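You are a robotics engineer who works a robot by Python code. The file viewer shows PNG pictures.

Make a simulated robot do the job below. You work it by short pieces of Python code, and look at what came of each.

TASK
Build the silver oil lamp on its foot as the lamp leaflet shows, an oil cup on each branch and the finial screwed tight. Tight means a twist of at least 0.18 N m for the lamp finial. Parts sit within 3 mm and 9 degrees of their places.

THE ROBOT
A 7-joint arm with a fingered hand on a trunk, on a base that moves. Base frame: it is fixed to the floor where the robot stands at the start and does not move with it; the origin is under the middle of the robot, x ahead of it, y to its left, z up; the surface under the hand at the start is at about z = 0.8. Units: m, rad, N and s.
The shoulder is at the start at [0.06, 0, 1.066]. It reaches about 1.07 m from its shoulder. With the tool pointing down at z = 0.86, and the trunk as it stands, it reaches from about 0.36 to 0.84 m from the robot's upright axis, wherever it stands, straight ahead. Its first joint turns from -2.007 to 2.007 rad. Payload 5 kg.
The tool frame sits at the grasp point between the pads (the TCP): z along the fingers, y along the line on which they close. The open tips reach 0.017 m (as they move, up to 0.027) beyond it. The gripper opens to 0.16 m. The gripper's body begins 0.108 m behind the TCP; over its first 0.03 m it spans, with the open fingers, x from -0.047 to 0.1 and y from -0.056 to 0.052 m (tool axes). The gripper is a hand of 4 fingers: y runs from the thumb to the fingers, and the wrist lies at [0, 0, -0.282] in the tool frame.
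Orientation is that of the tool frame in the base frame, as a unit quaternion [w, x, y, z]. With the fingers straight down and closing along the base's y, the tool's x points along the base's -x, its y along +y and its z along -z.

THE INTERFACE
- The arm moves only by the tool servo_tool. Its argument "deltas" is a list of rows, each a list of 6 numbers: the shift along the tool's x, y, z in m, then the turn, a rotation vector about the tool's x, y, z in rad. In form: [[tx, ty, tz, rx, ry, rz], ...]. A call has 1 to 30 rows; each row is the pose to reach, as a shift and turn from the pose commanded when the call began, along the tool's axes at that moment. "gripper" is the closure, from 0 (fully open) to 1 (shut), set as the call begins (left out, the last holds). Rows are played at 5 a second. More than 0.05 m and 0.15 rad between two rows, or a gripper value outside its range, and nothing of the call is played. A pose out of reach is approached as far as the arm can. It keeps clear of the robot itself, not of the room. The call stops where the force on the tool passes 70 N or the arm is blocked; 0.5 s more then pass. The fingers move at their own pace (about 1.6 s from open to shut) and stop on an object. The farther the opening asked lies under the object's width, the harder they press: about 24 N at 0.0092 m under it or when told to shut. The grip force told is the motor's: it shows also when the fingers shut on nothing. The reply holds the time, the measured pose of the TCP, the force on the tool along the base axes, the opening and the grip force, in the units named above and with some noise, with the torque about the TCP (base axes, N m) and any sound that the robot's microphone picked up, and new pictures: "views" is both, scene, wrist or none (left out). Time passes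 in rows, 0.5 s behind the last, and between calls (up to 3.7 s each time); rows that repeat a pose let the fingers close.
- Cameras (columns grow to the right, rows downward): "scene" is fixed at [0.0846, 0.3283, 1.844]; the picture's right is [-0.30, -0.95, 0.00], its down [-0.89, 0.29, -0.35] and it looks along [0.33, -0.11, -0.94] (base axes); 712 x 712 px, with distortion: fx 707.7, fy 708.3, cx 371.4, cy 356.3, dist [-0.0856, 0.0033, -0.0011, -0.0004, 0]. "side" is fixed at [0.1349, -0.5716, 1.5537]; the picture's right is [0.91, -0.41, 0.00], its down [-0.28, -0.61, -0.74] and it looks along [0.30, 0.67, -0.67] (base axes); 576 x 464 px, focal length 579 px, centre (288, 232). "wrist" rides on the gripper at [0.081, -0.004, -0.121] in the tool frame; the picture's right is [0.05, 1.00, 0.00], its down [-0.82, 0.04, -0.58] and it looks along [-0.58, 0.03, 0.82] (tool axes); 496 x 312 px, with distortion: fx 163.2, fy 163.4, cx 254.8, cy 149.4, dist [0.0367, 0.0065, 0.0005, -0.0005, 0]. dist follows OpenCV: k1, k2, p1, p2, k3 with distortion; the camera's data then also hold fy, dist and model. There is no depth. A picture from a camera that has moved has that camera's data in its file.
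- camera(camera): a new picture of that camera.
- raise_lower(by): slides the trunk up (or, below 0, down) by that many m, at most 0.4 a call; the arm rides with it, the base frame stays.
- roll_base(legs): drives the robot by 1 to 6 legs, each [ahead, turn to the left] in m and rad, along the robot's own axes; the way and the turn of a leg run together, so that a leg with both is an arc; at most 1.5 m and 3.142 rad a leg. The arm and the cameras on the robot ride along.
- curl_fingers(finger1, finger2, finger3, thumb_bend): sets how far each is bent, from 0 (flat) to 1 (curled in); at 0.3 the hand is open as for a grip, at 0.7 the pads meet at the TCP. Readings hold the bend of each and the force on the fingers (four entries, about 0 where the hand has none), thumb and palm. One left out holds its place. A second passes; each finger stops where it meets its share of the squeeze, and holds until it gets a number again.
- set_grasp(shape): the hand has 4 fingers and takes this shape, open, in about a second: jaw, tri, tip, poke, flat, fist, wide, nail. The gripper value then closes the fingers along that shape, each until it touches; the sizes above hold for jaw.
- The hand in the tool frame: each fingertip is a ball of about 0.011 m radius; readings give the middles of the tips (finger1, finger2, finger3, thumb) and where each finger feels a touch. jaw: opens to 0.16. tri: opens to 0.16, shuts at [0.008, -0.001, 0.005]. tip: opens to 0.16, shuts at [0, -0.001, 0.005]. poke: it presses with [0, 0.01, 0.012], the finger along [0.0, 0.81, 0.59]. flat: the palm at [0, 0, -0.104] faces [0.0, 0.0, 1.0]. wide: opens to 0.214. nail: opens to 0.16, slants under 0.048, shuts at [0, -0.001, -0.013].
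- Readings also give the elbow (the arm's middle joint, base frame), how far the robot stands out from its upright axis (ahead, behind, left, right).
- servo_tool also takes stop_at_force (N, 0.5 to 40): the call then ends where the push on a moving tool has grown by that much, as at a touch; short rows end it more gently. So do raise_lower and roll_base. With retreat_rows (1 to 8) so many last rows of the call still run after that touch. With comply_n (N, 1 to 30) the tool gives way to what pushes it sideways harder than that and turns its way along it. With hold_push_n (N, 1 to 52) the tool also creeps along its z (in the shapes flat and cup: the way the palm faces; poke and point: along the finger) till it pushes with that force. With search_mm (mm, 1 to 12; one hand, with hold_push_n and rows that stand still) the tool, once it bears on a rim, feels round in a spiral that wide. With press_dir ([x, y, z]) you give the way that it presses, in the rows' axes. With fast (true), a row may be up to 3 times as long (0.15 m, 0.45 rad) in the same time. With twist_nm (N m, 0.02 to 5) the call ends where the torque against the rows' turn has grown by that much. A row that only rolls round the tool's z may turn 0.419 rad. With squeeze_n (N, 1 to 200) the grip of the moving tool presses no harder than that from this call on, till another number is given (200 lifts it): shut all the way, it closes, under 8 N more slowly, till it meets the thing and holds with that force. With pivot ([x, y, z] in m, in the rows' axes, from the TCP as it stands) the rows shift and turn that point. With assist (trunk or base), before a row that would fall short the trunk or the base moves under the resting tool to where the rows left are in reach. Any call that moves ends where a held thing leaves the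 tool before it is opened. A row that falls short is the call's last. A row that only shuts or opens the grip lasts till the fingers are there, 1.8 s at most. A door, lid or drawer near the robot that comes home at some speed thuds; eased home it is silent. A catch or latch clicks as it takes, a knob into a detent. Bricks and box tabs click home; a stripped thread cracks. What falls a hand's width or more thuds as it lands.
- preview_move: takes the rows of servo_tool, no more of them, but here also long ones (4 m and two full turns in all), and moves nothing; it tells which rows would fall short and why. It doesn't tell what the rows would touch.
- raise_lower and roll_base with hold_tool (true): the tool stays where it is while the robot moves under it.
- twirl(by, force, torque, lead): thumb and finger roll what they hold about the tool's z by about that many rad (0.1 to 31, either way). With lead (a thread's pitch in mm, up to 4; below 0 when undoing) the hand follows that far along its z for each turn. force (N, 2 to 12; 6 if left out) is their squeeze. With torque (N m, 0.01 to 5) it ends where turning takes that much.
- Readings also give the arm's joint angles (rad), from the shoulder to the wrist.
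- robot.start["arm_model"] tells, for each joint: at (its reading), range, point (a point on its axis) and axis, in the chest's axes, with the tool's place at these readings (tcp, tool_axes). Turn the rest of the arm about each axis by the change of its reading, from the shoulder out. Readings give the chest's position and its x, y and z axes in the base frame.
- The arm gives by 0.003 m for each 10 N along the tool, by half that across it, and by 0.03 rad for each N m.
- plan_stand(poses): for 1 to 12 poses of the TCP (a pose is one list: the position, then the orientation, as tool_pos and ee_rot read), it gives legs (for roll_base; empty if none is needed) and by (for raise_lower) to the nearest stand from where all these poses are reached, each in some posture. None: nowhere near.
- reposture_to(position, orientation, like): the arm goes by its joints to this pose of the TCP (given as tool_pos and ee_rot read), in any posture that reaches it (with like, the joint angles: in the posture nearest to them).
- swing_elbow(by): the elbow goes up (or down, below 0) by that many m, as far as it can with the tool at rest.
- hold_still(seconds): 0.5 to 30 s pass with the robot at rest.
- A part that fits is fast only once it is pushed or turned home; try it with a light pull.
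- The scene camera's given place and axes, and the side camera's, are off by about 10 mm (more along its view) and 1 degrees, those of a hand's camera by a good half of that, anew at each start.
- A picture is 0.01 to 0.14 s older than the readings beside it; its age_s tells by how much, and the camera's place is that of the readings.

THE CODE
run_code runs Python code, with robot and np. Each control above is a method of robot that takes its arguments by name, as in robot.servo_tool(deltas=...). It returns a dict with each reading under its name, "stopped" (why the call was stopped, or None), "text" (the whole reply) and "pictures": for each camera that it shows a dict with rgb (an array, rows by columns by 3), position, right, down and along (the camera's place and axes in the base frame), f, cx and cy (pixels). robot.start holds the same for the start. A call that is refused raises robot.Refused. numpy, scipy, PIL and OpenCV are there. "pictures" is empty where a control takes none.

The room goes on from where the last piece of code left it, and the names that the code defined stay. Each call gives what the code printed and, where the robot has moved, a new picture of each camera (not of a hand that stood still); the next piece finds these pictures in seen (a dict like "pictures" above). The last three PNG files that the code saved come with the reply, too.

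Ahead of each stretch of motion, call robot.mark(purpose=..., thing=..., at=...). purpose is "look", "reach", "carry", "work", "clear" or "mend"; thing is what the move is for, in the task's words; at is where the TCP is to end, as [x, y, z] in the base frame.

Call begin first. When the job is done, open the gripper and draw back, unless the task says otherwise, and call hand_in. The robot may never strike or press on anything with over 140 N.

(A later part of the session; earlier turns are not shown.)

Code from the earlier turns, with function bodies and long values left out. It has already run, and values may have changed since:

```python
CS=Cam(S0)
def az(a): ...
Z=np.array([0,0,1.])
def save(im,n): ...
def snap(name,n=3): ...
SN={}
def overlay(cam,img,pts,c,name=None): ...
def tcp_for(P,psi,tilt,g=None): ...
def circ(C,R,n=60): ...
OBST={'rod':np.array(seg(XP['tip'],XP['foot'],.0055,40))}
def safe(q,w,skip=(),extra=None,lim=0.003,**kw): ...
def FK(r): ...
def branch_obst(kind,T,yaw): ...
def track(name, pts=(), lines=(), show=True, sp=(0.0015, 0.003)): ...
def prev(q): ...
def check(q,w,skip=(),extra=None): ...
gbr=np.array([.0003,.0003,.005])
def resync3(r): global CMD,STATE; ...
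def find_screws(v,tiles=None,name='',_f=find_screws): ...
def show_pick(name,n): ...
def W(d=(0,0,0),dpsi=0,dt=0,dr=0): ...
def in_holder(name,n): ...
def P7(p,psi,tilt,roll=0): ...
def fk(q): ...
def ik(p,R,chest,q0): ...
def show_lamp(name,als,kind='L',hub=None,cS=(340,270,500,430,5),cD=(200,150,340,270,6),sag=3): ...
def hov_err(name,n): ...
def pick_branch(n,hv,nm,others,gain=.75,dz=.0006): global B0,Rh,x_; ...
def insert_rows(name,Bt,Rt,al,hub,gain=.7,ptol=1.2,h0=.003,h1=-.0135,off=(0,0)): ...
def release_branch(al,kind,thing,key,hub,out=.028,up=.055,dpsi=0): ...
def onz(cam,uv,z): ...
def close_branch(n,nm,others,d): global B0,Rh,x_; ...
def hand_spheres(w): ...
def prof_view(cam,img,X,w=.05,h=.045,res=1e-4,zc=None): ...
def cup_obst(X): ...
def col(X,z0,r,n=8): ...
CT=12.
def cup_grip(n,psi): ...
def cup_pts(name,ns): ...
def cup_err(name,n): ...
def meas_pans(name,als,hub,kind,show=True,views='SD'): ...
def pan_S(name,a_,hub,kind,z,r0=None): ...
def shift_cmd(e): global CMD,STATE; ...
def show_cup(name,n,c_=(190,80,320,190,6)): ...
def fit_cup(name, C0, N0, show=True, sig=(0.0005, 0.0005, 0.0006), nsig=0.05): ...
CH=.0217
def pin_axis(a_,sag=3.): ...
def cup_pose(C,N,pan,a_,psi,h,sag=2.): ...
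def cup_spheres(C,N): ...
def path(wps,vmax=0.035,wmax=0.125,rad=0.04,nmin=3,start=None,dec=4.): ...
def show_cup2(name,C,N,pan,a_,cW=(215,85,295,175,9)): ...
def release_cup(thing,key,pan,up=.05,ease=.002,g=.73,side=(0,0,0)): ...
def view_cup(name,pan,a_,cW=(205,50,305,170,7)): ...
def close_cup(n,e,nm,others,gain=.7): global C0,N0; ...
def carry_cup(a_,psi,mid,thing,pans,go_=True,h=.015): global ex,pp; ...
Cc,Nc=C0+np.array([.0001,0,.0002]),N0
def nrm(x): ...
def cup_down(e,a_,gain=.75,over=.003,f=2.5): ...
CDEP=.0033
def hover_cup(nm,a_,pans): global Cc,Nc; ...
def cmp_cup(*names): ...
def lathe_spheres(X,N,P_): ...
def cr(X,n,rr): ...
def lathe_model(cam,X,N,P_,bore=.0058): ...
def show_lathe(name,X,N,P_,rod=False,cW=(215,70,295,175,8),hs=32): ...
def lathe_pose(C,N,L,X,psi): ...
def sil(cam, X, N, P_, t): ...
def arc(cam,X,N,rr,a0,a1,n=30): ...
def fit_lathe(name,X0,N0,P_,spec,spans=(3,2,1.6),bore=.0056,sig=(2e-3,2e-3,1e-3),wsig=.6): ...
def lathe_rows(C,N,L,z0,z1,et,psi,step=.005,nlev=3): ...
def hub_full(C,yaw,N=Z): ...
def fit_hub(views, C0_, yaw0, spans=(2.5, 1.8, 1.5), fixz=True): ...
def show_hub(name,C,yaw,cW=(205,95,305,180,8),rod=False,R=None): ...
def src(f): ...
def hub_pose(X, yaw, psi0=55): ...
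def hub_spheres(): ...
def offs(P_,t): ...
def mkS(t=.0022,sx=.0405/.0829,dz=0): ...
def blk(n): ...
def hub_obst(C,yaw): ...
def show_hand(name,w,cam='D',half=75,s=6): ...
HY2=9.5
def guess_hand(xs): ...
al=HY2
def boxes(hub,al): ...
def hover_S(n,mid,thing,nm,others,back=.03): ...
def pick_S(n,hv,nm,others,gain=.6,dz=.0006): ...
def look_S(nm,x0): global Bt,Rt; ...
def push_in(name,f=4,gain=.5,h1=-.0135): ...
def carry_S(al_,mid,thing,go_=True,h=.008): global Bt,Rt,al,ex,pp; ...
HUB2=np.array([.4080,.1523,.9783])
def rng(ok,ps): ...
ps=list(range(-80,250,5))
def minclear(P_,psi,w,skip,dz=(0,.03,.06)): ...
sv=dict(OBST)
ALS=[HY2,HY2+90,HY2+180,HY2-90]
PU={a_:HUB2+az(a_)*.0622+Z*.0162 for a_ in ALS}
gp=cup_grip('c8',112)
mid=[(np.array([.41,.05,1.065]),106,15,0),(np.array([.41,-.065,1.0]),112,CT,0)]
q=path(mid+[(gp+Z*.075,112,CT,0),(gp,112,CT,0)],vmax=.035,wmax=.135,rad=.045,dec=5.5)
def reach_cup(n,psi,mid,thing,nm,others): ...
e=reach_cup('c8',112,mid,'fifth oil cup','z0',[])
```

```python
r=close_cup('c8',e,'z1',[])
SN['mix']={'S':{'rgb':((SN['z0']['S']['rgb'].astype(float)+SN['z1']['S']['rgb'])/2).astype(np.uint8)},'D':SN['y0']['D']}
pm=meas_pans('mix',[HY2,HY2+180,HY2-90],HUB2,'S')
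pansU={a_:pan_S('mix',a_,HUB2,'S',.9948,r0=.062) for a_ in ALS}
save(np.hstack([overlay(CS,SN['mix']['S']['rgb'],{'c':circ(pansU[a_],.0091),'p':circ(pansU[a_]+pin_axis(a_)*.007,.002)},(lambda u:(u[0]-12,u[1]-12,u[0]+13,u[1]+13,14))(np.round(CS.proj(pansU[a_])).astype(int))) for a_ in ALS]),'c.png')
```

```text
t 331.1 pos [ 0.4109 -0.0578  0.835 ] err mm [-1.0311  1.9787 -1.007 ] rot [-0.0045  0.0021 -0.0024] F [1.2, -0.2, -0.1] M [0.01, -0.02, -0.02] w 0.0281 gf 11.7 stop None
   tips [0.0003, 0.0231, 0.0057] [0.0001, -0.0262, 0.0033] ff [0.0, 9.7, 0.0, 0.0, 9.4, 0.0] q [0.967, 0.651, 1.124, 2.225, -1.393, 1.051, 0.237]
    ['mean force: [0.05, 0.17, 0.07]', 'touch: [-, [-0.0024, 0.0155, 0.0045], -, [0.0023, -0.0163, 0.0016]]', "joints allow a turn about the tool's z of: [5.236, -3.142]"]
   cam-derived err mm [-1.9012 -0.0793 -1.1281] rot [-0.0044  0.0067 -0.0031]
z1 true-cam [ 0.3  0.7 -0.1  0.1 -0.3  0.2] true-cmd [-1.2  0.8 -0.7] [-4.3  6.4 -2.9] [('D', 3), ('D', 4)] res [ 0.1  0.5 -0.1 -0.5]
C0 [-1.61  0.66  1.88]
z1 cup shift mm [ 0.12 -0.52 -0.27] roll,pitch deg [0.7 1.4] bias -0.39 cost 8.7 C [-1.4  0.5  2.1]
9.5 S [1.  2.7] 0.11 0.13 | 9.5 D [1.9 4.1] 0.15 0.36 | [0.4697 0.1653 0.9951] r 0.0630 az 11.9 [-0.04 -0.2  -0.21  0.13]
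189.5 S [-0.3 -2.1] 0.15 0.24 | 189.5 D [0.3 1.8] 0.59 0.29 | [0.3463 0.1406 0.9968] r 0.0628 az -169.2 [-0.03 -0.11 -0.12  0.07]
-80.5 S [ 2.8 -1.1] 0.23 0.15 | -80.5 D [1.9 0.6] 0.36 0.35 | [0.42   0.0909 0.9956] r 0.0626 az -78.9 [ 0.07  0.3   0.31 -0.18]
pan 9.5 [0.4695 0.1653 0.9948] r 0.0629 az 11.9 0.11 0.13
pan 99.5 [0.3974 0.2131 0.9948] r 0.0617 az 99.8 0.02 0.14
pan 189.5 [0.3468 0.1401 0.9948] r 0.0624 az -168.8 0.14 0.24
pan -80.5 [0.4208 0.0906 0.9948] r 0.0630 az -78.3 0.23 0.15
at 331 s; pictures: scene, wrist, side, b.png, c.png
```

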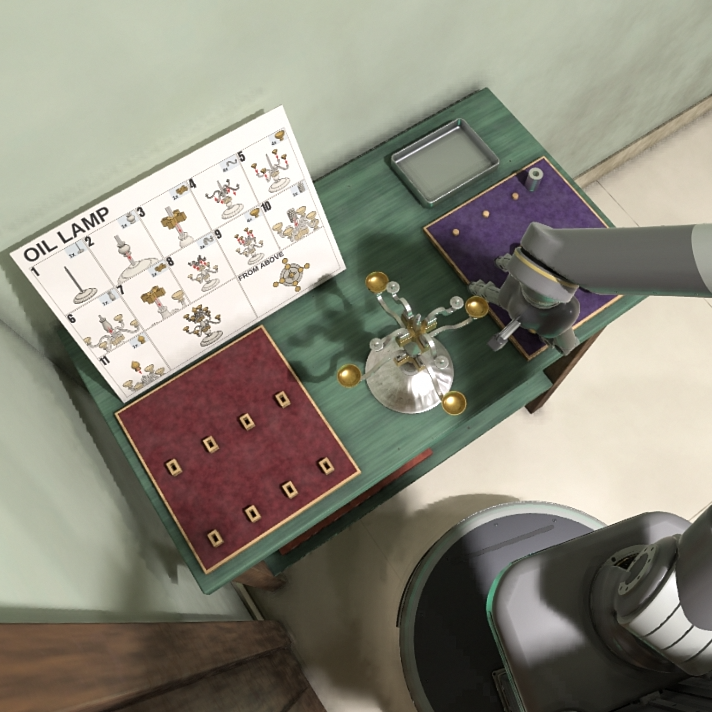

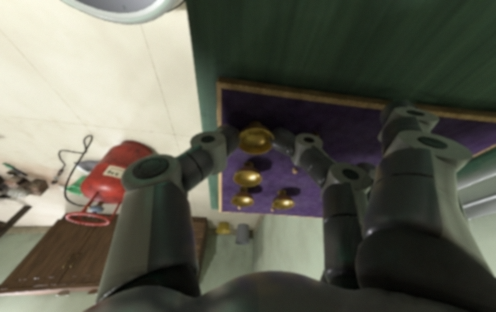

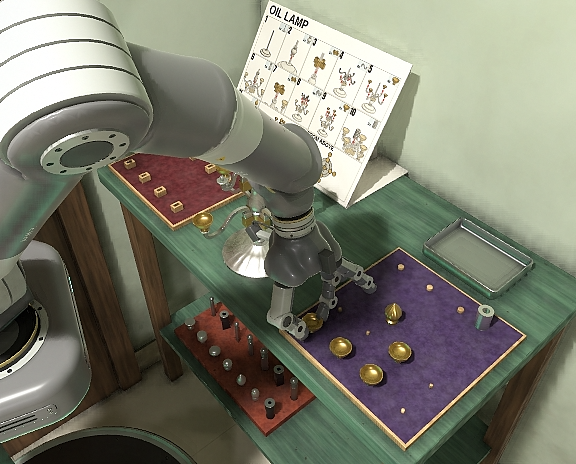

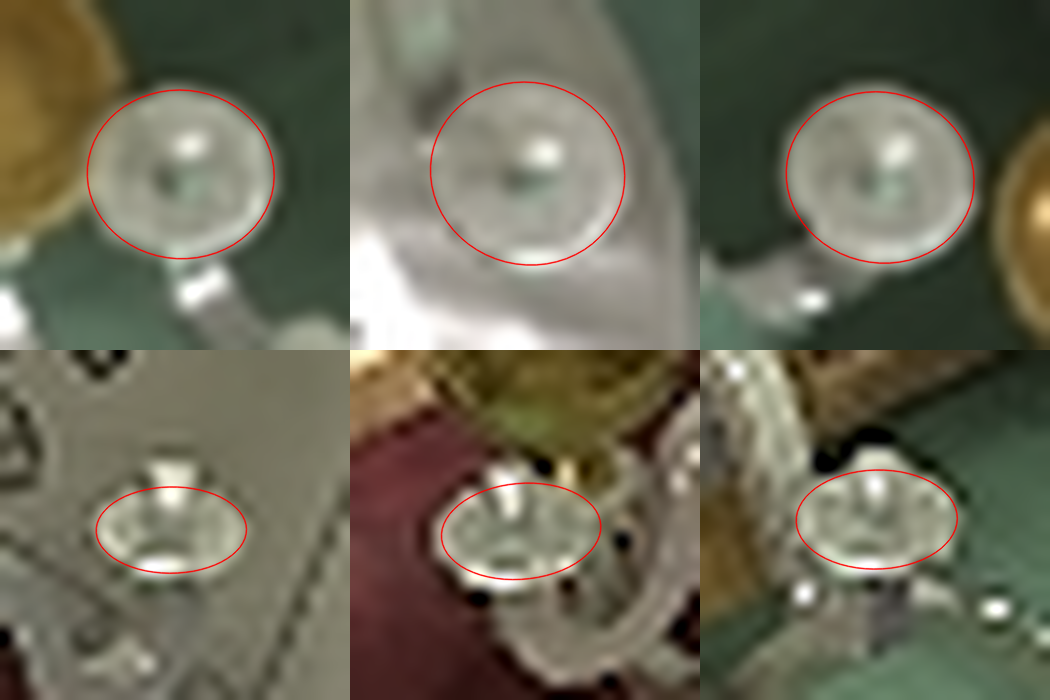

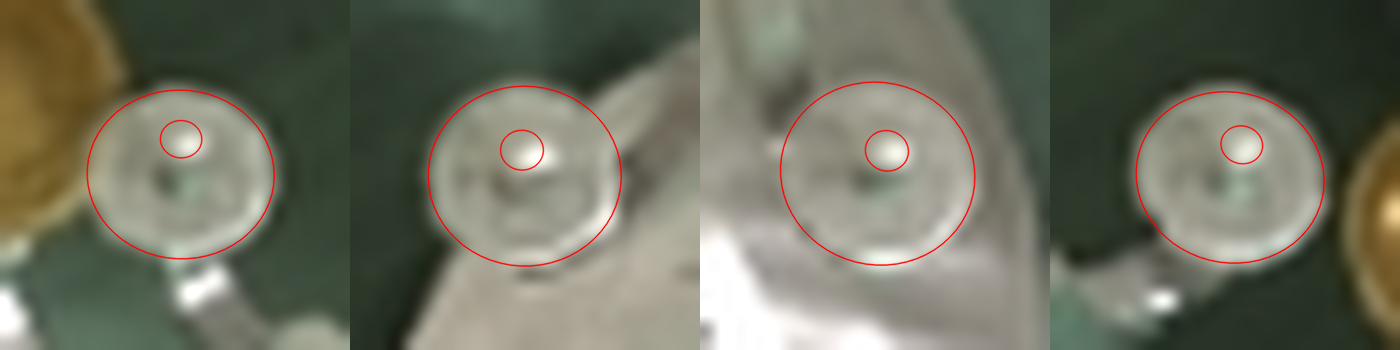

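```python
pansU={a_:pan_S('mix',a_,HUB2,'S',.9954,r0=.062) for a_ in ALS}
C0=np.array([-.0015,.0002,.002])
a_=HY2+90
mid=[(np.array([.412,-.068,.95]),112,CT,0),(np.array([.41,-.02,1.07]),114,CT,0),(np.array([.403,.15,1.095]),118,CT,0)]
carry_cup(a_,120,mid,'',pansU,go_=False)
r=carry_cup(a_,120,mid,'fifth oil cup',pansU)
e=hover_cup('z2',a_,pansU); cmp_cup('z1','z2')
```

```text
pan 9.5 [0.4692 0.1654 0.9954] r 0.0626 az 12.1 0.1 0.13
pan 99.5 [0.3972 0.2132 0.9954] r 0.0619 az 100.0 0.02 0.14
pan 189.5 [0.3466 0.1403 0.9954] r 0.0626 az -168.9 0.14 0.24
pan -80.5 [0.4206 0.0907 0.9954] r 0.0628 az -78.5 0.22 0.15
seated {'T1': (0.0161, [0.0, 0.032, 0.005], [0.396, 0.216, 1.016])}
20 every row is in reach {'K3': (0.0142, [0.032, 0.038, -0.122], [0.412, -0.06, 0.84]), 'T1': (0.0055, [0.002, 0.0, 0.018], [0.396, 0.216, 1.034])}
seated {'T1': (0.0161, [0.0, 0.032, 0.005], [0.396, 0.216, 1.016])}
20 rows; every row is in reach {'K3': (0.0142, [0.032, 0.038, -0.122], [0.412, -0.06, 0.84]), 'T1': (0.0055, [0.002, 0.0, 0.018], [0.396, 0.216, 1.034])}
t 335.7 pos [0.3957 0.2167 1.035 ] err mm [-0.1933  0.6231  1.3398] rot [-0.0032  0.0049 -0.0022] F [0.5, -0.1, 0.0] M [0.04, -0.01, 0.0] w 0.028 gf 12.1 stop None
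   tips [0.0003, 0.0231, 0.0057] [0.0001, -0.0262, 0.0033] ff [0.0, 9.5, 0.0, 0.1, 9.1, 0.1] q [0.408, 0.442, 1.283, 1.833, -1.145, 1.618, 0.065]
    ['touch: [-, [-0.0017, 0.0151, 0.0056], -, [0.0013, -0.0174, 0.0008]]', "joints allow a turn about the tool's z of: [2.967, -3.142]"]
   cam-derived err mm [-0.7106 -0.8502  0.3748] rot [-0.0037  0.0043 -0.0022]
z2 true-cam [0.4 0.6 0.8 0.  0.2 0. ] true-cmd [-0.3 -0.2  1.2] [-3.7  4.5 -2.2] [('D', 3), ('D', 5)] res [-0.3  0.1  0.3  0. ]
z2 cup shift mm [-0.1  -0.4   0.09] roll,pitch deg [0.7 0.6] bias -0.15 cost 19.0 C [-1.6  0.6  1.9]
stem end - pin top (cam side,left,up) mm [0.12 0.48 9.2 ] axis-pin deg [-0.9  0. ]
at 336 s; pictures: scene, wrist, side, a.png, b.png, c.png
```

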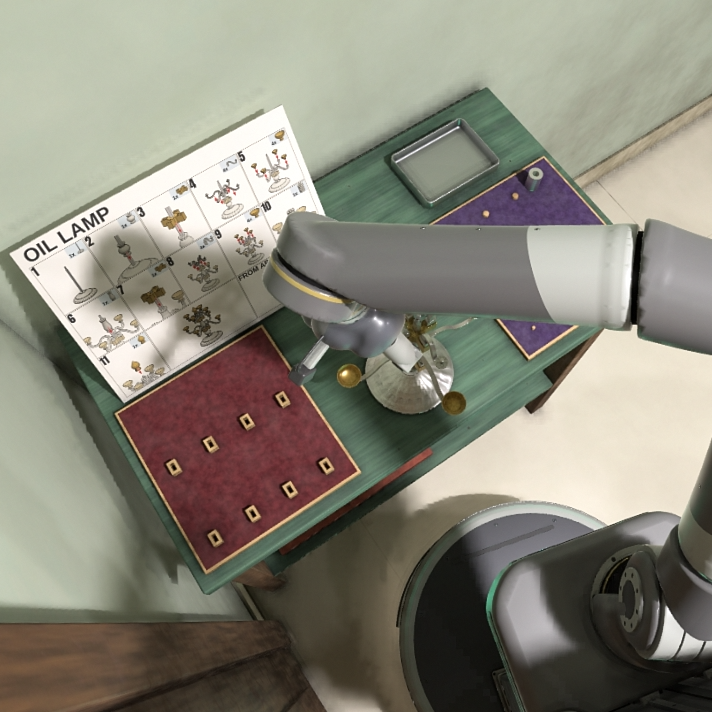

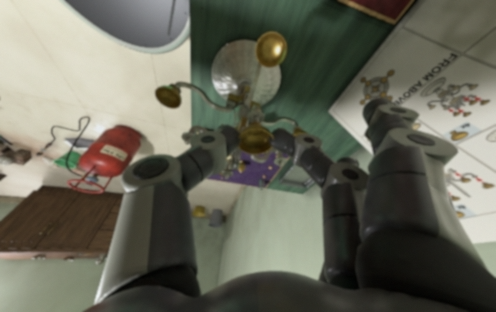

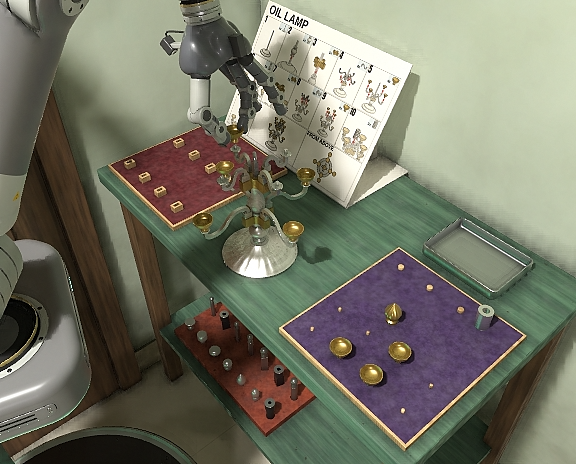

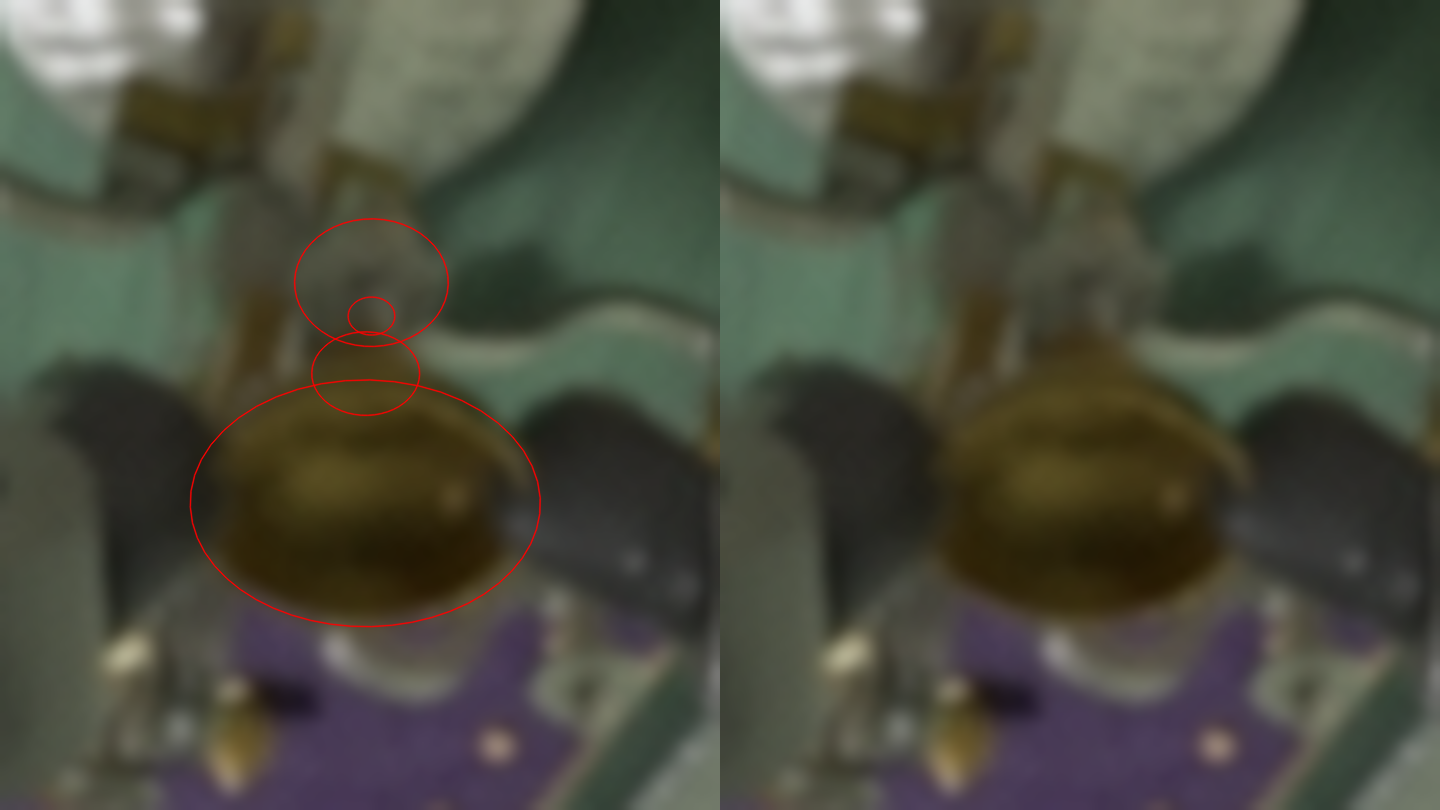

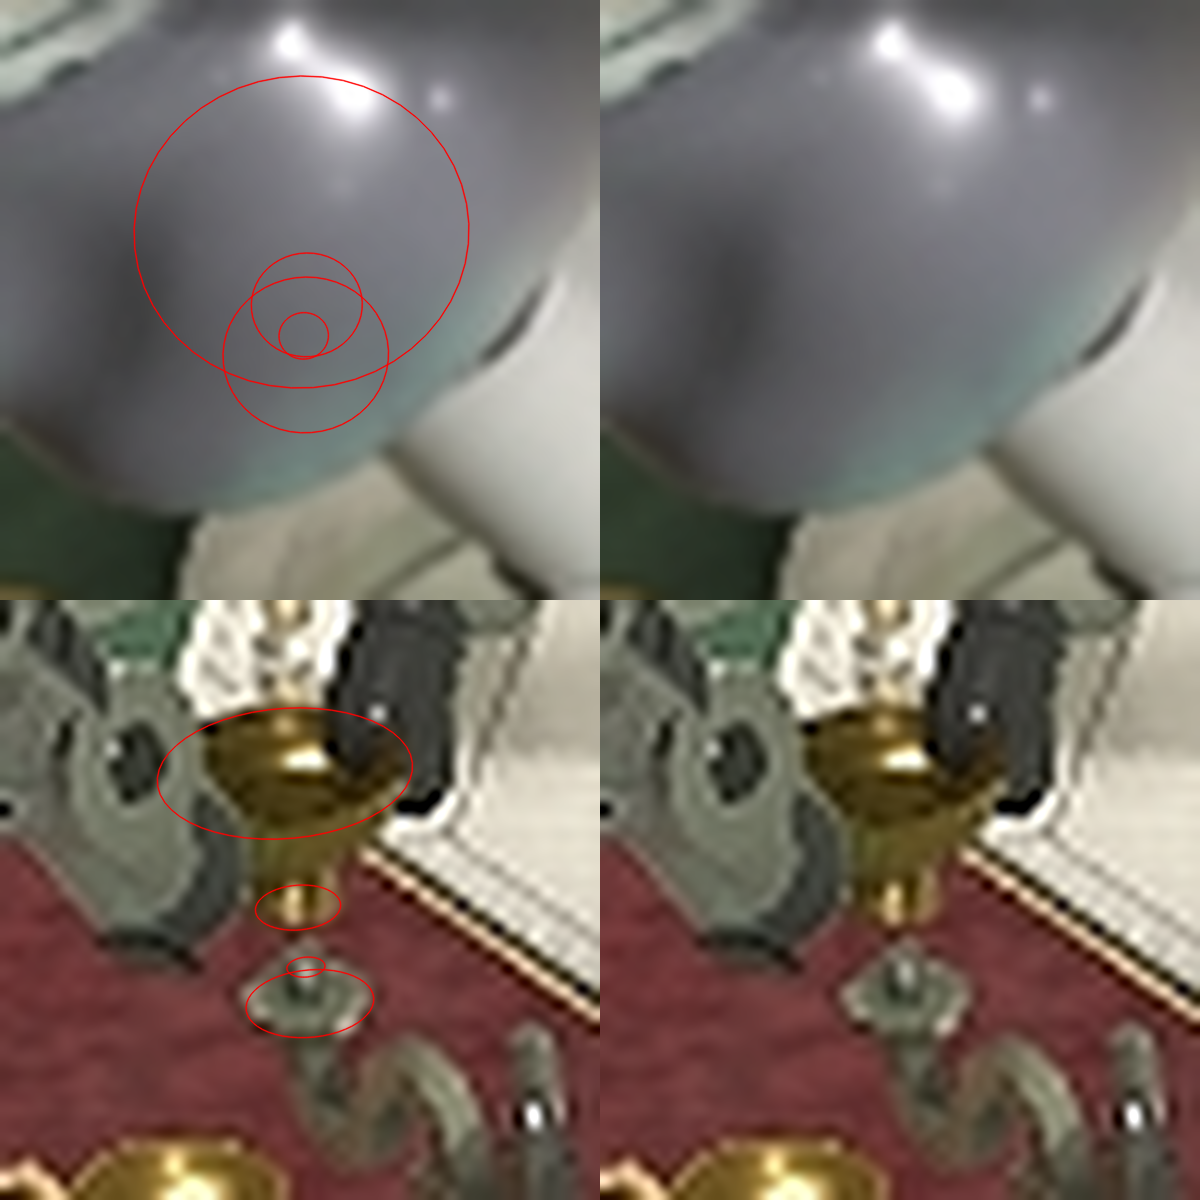

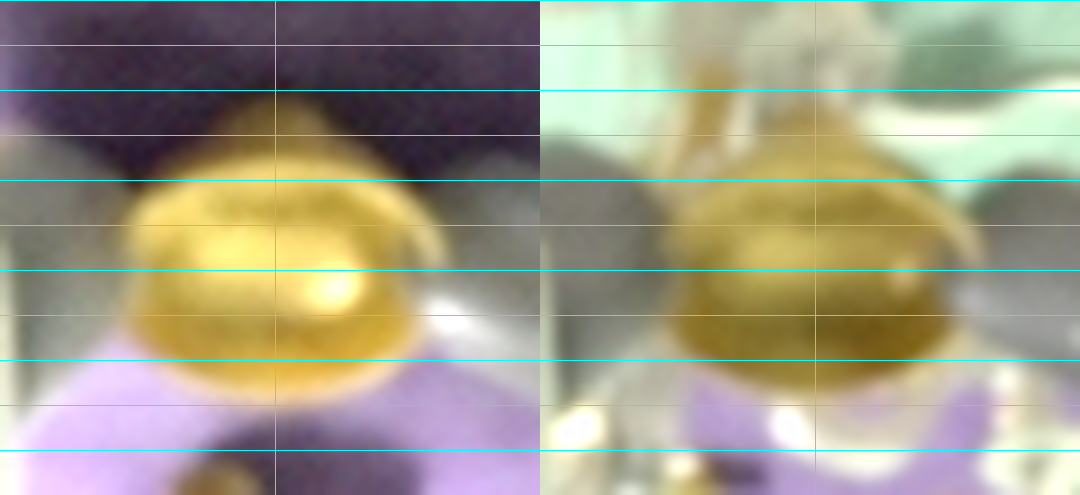

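```python
r=cup_down(e,a_,gain=.6,over=.003)
snap('z3'); track('z3'); e=show_cup2('z3',Cc,Nc,pansU[a_],a_); cmp_cup('z2','z3')
```

```text
t 337.9 pos [0.397  0.2157 1.0152] err mm [0.7045 0.2447 0.7186] rot [-0.0032  0.0049 -0.0022] F [1.2, 0.6, 1.6] M [0.02, -0.01, -0.01] w 0.028 gf 12.2 stop stopped in row 7: the force on the tool changed by as much as was asked; the commanded pose now lies on the row's line, as far along as the tool got
   tips [0.0001, 0.0218, 0.0051] [0.0001, -0.0262, 0.0033] ff [0.0, 9.7, 0.0, 0.1, 9.7, 0.0] q [0.393, 0.463, 1.262, 1.861, -1.152, 1.574, 0.106]
    ['touch: [-, [-0.001, 0.0138, 0.0042], -, [0.001, -0.0173, 0.002]]', "joints allow a turn about the tool's z of: [2.967, -3.142]", "stopped in row 7: the force on the tool changed by as much as was asked; the commanded pose now lies on the row's line, as far along as the tool got"]
   cam-derived err mm [ 0.3759 -1.8402  0.563 ] rot [-0.0036  0.0058 -0.0007]
z3 true-cam [-0.2  1.3  0.8 -0.2 -0.6  0.3] true-cmd [ 0.2 -0.6  0.9] [-3.9  5.1 -0.5] [('D', 3), ('D', 4)] res [ 0.6  1.  -0.5 -0.7]
stem end - pin top (cam side,left,up) mm [-1.17  0.2  -9.84] axis-pin deg [-0.9 -0. ]
at 338 s; pictures: scene, wrist, side, a.png, b.png, c.png
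```

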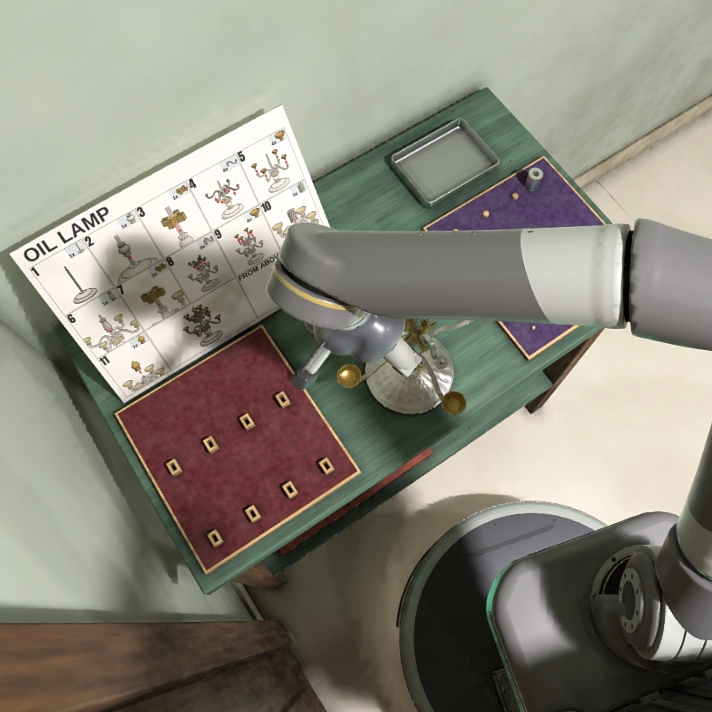

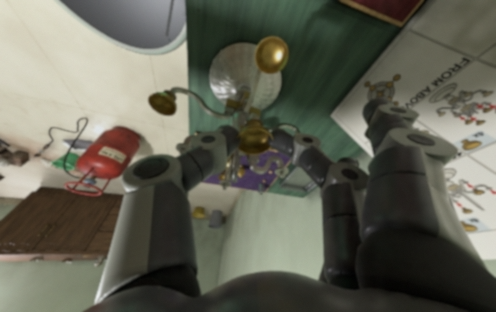

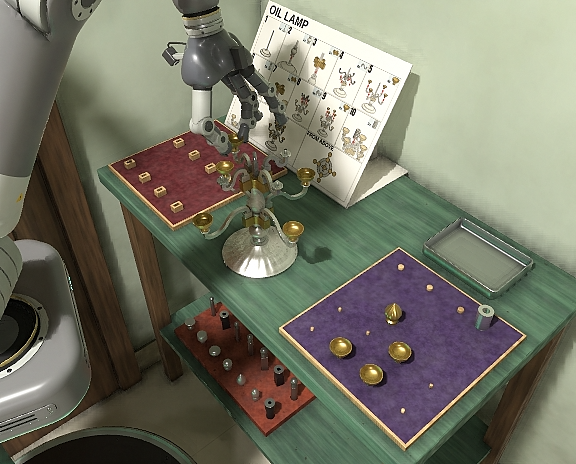

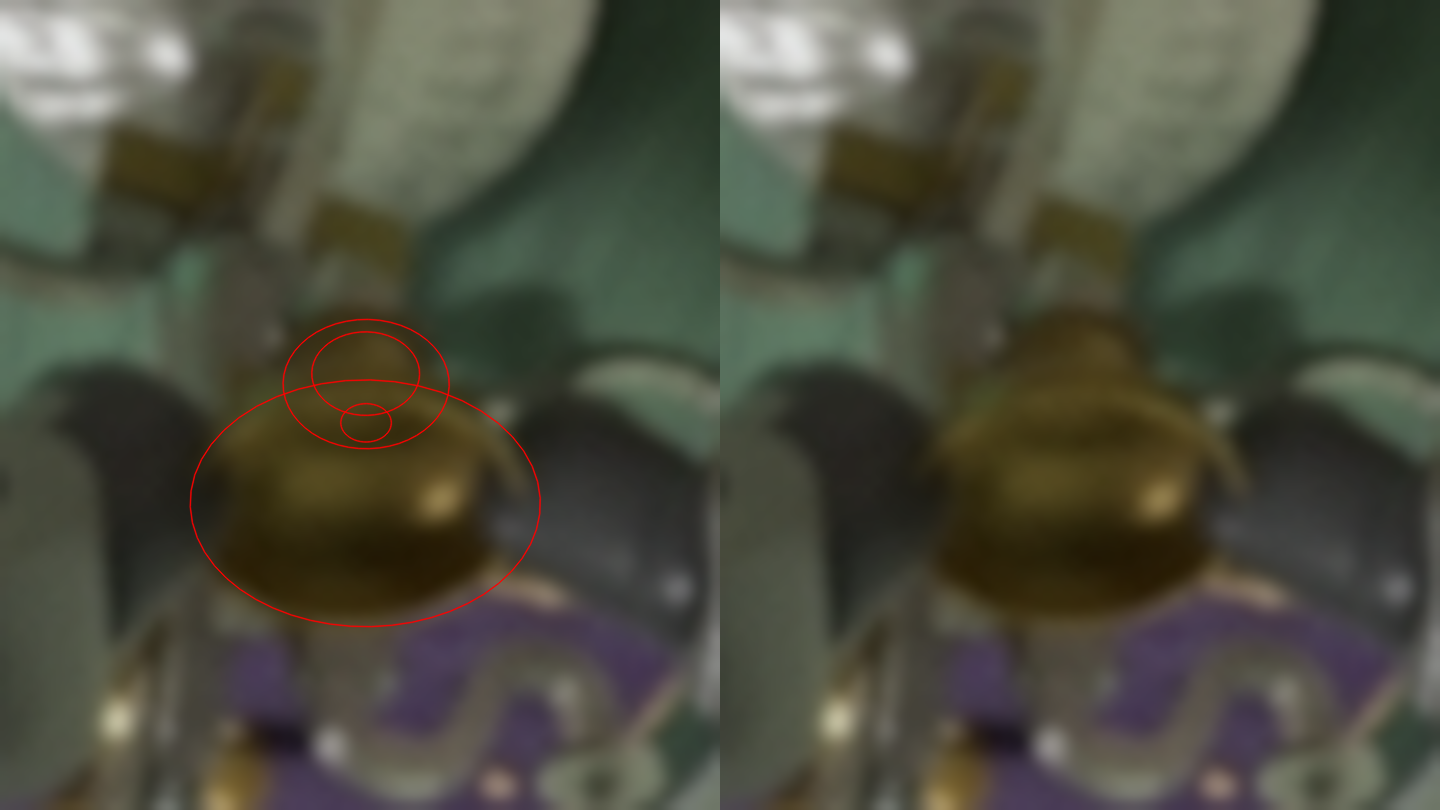

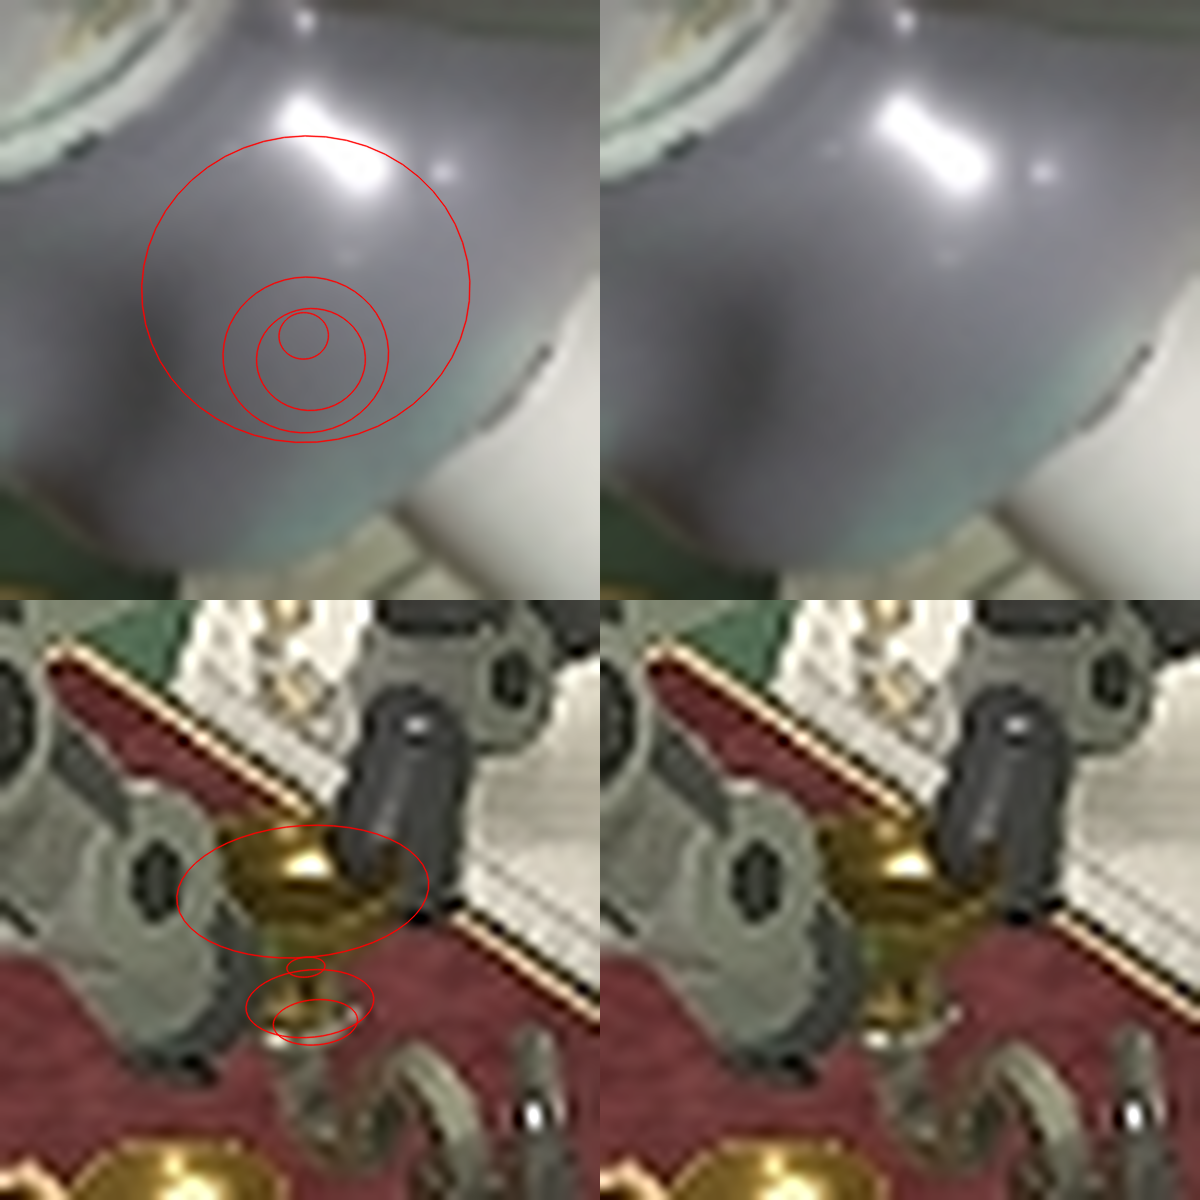

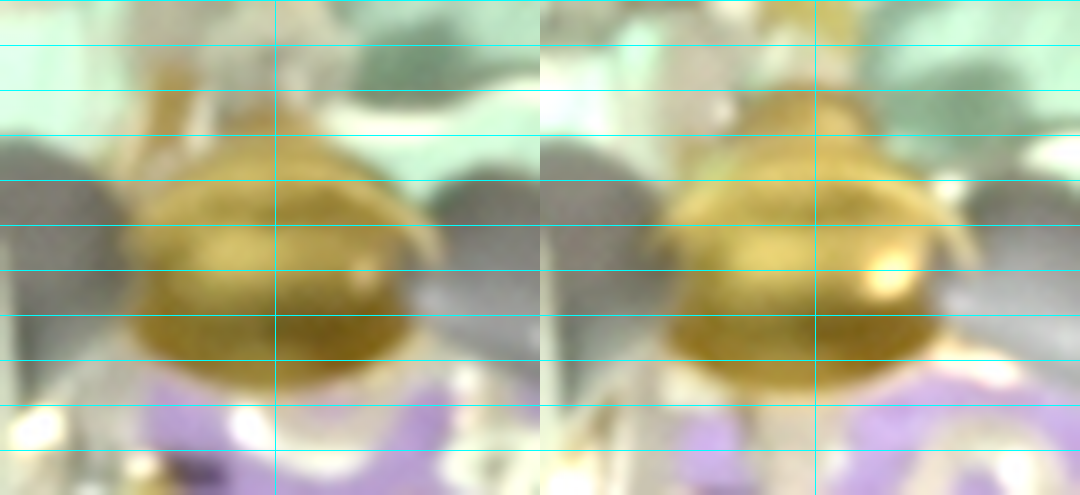

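```python
release_cup('fifth oil cup','Q1',pansU[a_],up=.055)
mid=[(np.array([.43,.10,1.09]),95,CT,0),(np.array([.495,-.12,1.0]),56,CT,0)]
e=reach_cup('c2',52,mid,'sixth oil cup','A0',[])
show_lamp('A0',ALS,'S',HUB2,cS=(360,270,480,390,6),cD=(205,115,315,215,6))
```

```text
7 rows; every row is in reach {'T1': (0.0168, [0.0, 0.032, 0.005], [0.396, 0.215, 1.017])}
t 340.1 pos [0.3948 0.216  1.0719] err mm [-1.4915  0.5207  1.9552] rot [-0.0032  0.0049 -0.0022] F [0.0, 0.2, -0.7] M [-0.03, 0.01, 0.01] w 0.0438 gf 0.1 stop None
   tips [0.0001, 0.0326, 0.0064] [0.0005, -0.0342, 0.0038] ff [0.0, 0.1, 0.0, 0.0, 0.0, 0.1] q [0.428, 0.38, 1.288, 1.773, -1.108, 1.688, -0.035]
    ["joints allow a turn about the tool's z of: [3.142, -2.967]"]
   cam-derived err mm [-0.7658 -0.7868  1.1568] rot [-0.0024  0.0044 -0.0016]
20 rows; every row is in reach {'c2': (0.0036, [0.0, 0.032, 0.005], [0.506, -0.166, 0.836]), 'c7': (0.0176, [0.0, -0.048, -0.017], [0.506, -0.166, 0.835])}
t 344.5 pos [ 0.5065 -0.1649  0.8364] err mm [0.2776 1.5231 1.4021] rot [ 0.0053 -0.0015  0.0042] F [0.2, 0.1, 0.5] M [0.0, 0.0, -0.01] w 0.0435 gf 0.1 stop None
   tips [0.0001, 0.0326, 0.0064] [0.0005, -0.0342, 0.0038] ff [0.1, 0.0, 0.1, 0.0, 0.0, 0.0] q [0.785, 0.819, 0.813, 1.677, -1.211, 1.34, 0.637]
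    ["joints allow a turn about the tool's z of: [2.443, -3.665]"]
   cam-derived err mm [-1.861  -0.2495  1.2519] rot [0.0065 0.0009 0.004 ]
c2 [-2.  -1.2] 0.98 0.36
A0 true-cam [ 1.9  1.1 -0.3 -2.3  0.6  0.3] true-cmd [0.  0.9 0.9] [4.2 1.5 4.4] [('S', 5), ('D', 3), ('D', 4)] res [ 0.6 -0.6  0.2  1.  -0.7 -0.9  0.2  0.4]
err [0.01 0.89 0.9 ]
at 344 s; pictures: scene, wrist, side, a.png, b.png, c.png
```

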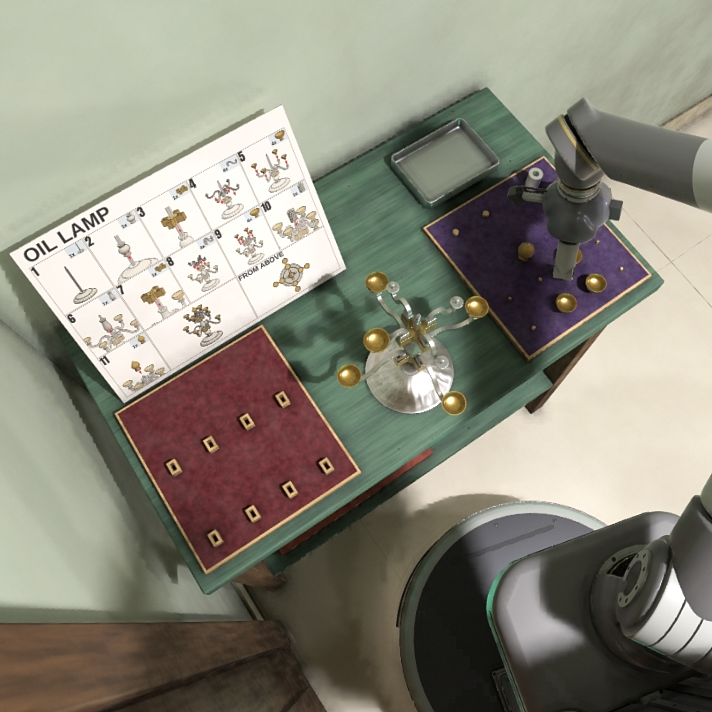

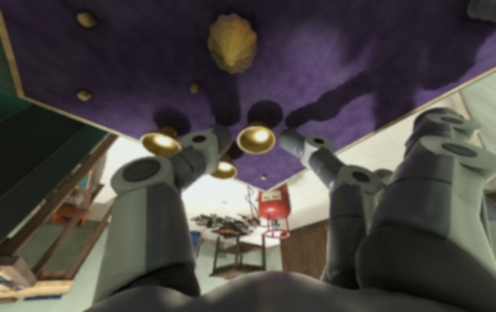

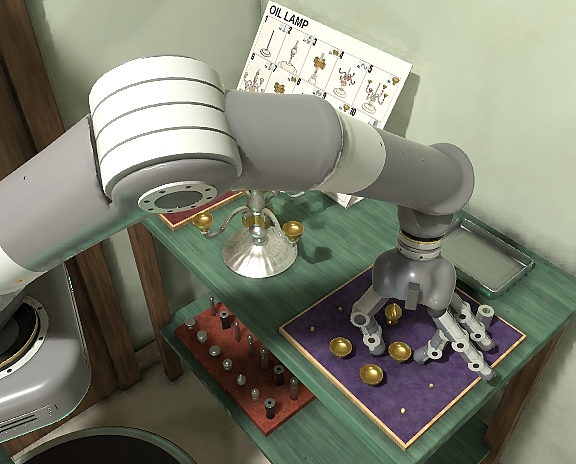

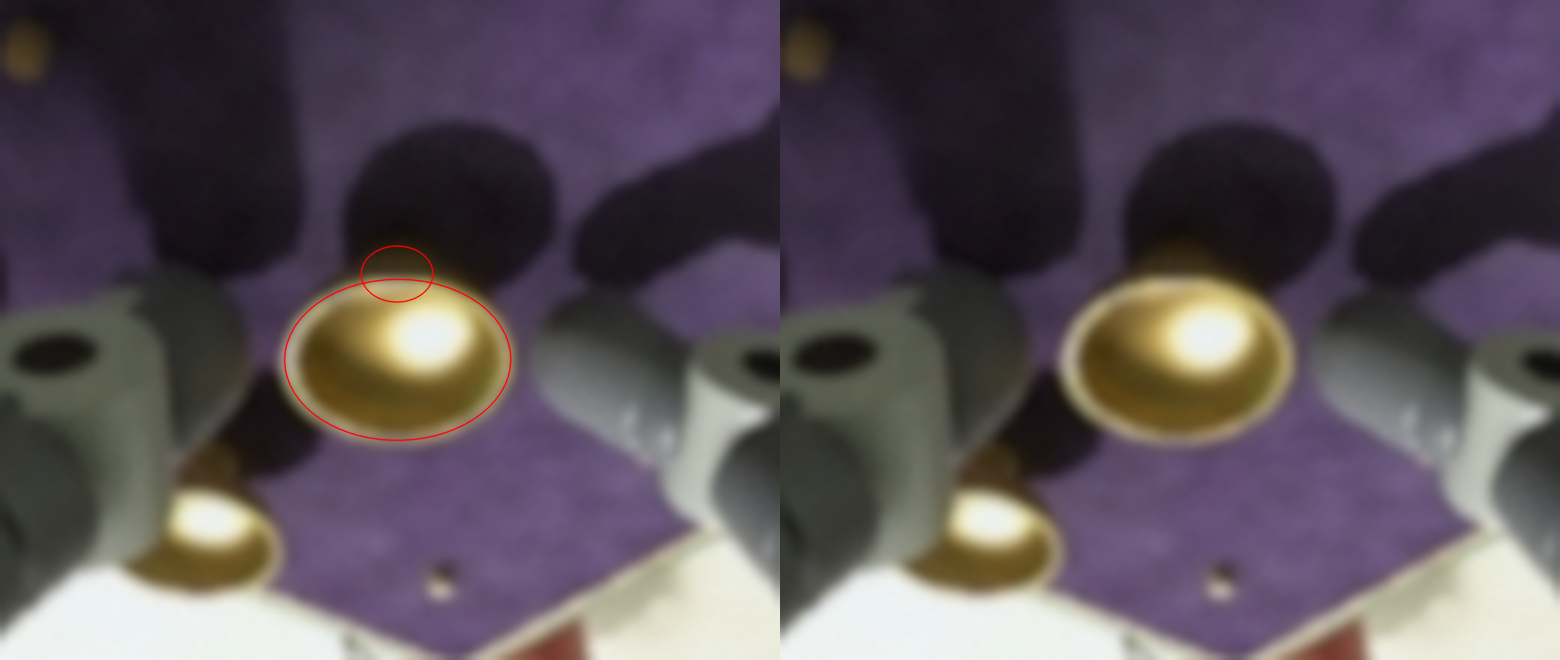

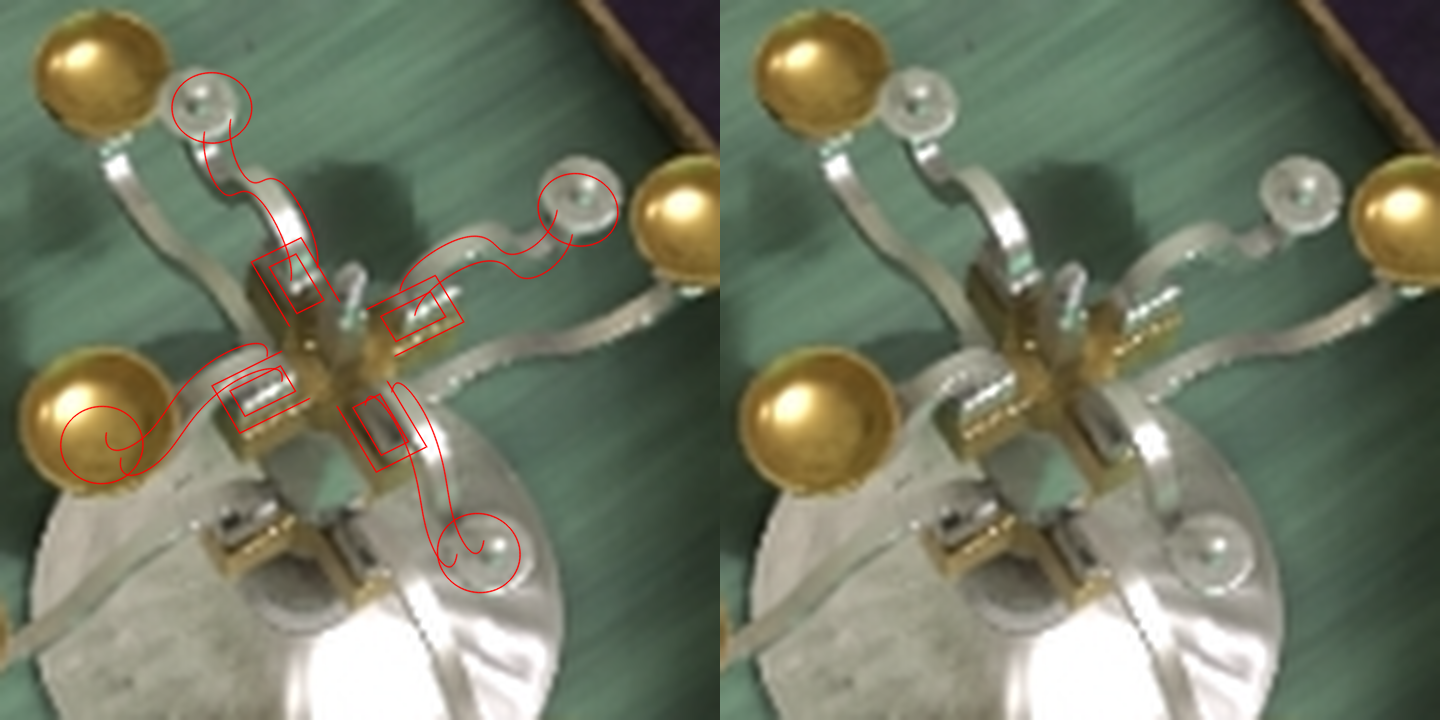

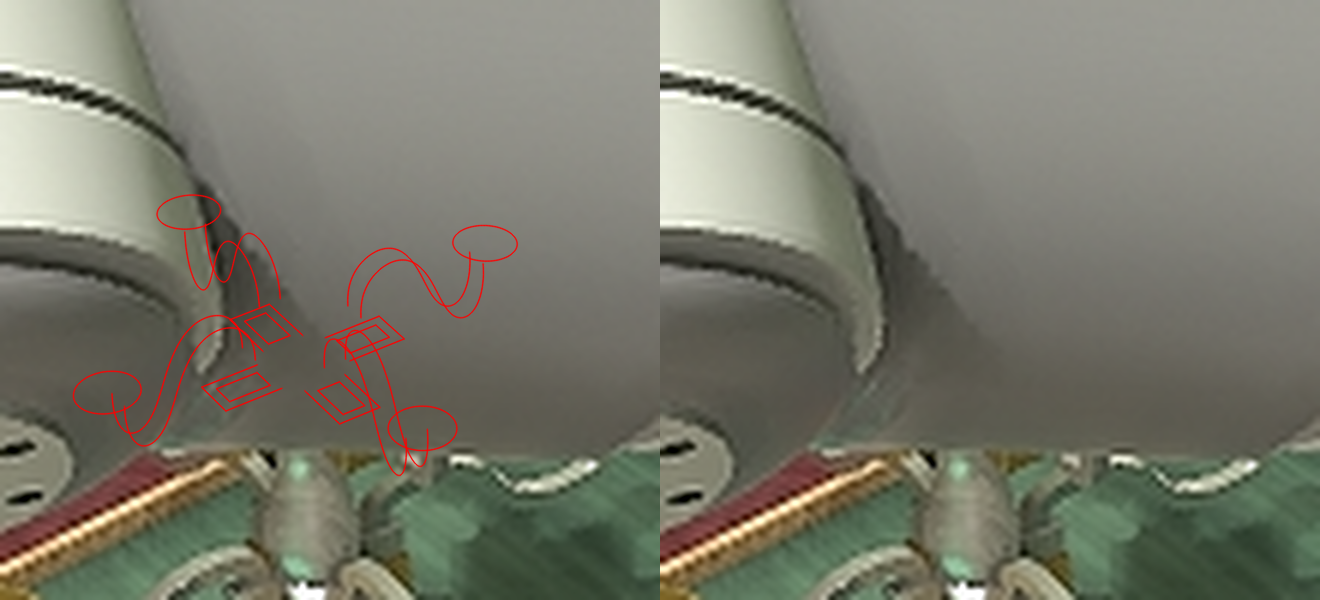

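```python
r=close_cup('c2',e,'A1',[])
a_=HY2; pansU[a_]=pan_S('A1',a_,HUB2,'S',.9954,r0=.0626)
mid=[(np.array([.503,-.15,.95]),52,CT,0),(np.array([.485,.05,1.08]),50,CT,0)]
r=carry_cup(a_,48,mid,'sixth oil cup',pansU)
e=hover_cup('A2',a_,pansU); cmp_cup('A1','A2')
```

```text
t 347.0 pos [ 0.5069 -0.1661  0.836 ] err mm [0.6864 0.9479 1.634 ] rot [ 0.0053 -0.0015  0.0042] F [0.1, -0.6, 0.3] M [0.0, -0.02, 0.0] w 0.0288 gf 12.2 stop None
   tips [0.0002, 0.023, 0.0057] [-0.0006, -0.026, 0.0041] ff [0.0, 10.1, 0.0, 0.1, 9.7, 0.0] q [0.784, 0.82, 0.813, 1.679, -1.211, 1.337, 0.641]
    ['mean force: [0.47, 0.05, -0.05]', 'touch: [-, [0.001, 0.0151, 0.0045], -, [-0.002, -0.0157, 0.0021]]', "joints allow a turn about the tool's z of: [2.443, -3.665]"]
   cam-derived err mm [-0.9792  1.1587  0.7738] rot [0.0055 0.001  0.0027]
A1 true-cam [ 0.8  0.6 -0.4 -0.9  0.1  0.4] true-cmd [-0.2  1.4  0.1] [4.6 1.1 3.2] [('S', 4), ('S', 5), ('D', 3), ('D', 4)] res [-0.3 -1.7  0.3 -0.4 -0.4  0.6 -0.9  0.1]
C0 [-1.2   1.1   1.67]
A1 cup shift mm [-0.15  0.11  0.39] roll,pitch deg [-0.2 -1.2] bias 0.45 cost 10.6 C [-1.4 -0.1  1.3]
pan 9.5 [0.4693 0.1654 0.9954] r 0.0627 az 12.1 0.0 0.2
seated {'T0': (0.0161, [0.0, 0.032, 0.005], [0.472, 0.167, 1.015]), 'Q1': (0.0171, [0.0, -0.048, -0.017], [0.472, 0.167, 1.015])}
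20 rows; every row is in reach {'T0': (0.0061, [0.002, 0.0, 0.017], [0.472, 0.167, 1.033])}
t 351.4 pos [0.4709 0.1672 1.0324] err mm [-0.74    0.461  -1.0274] rot [-0.0014 -0.002   0.0021] F [0.7, -0.1, -0.8] M [0.02, -0.01, -0.01] w 0.0284 gf 12.0 stop None
   tips [0.0002, 0.023, 0.0057] [-0.0006, -0.026, 0.0041] ff [0.0, 9.7, 0.0, 0.0, 9.5, 0.1] q [0.279, 0.616, 0.972, 1.477, -1.121, 1.888, 0.859]
    ['touch: [-, [0.0012, 0.0144, 0.0038], -, [-0.0019, -0.0154, 0.0019]]', "joints allow a turn about the tool's z of: [2.269, -3.84]"]
   cam-derived err mm [-1.405  -0.6235 -1.0198] rot [0.0006 0.0001 0.0002]
A2 true-cam [-0.3  0.7  1.2  0.3  0.2  0. ] true-cmd [-1.7  0.   0.2] [0.9 0.3 0.2] [('S', 4), ('D', 2), ('D', 3), ('D', 4)] res [-0.   0.1 -0.8 -1.  -0.5  0.1  4.7  1. ]
A2 cup shift mm [ 0.25 -0.1  -1.43] roll,pitch deg [2. 9.] bias -1.26 cost 25.7 C [-0.7  0.1  3. ]
stem end - pin top (cam side,left,up) mm [-0.97  1.18  8.17] axis-pin deg [-0.8  0.6]
at 351 s; pictures: scene, wrist, side, a.png, b.png, c.png
```

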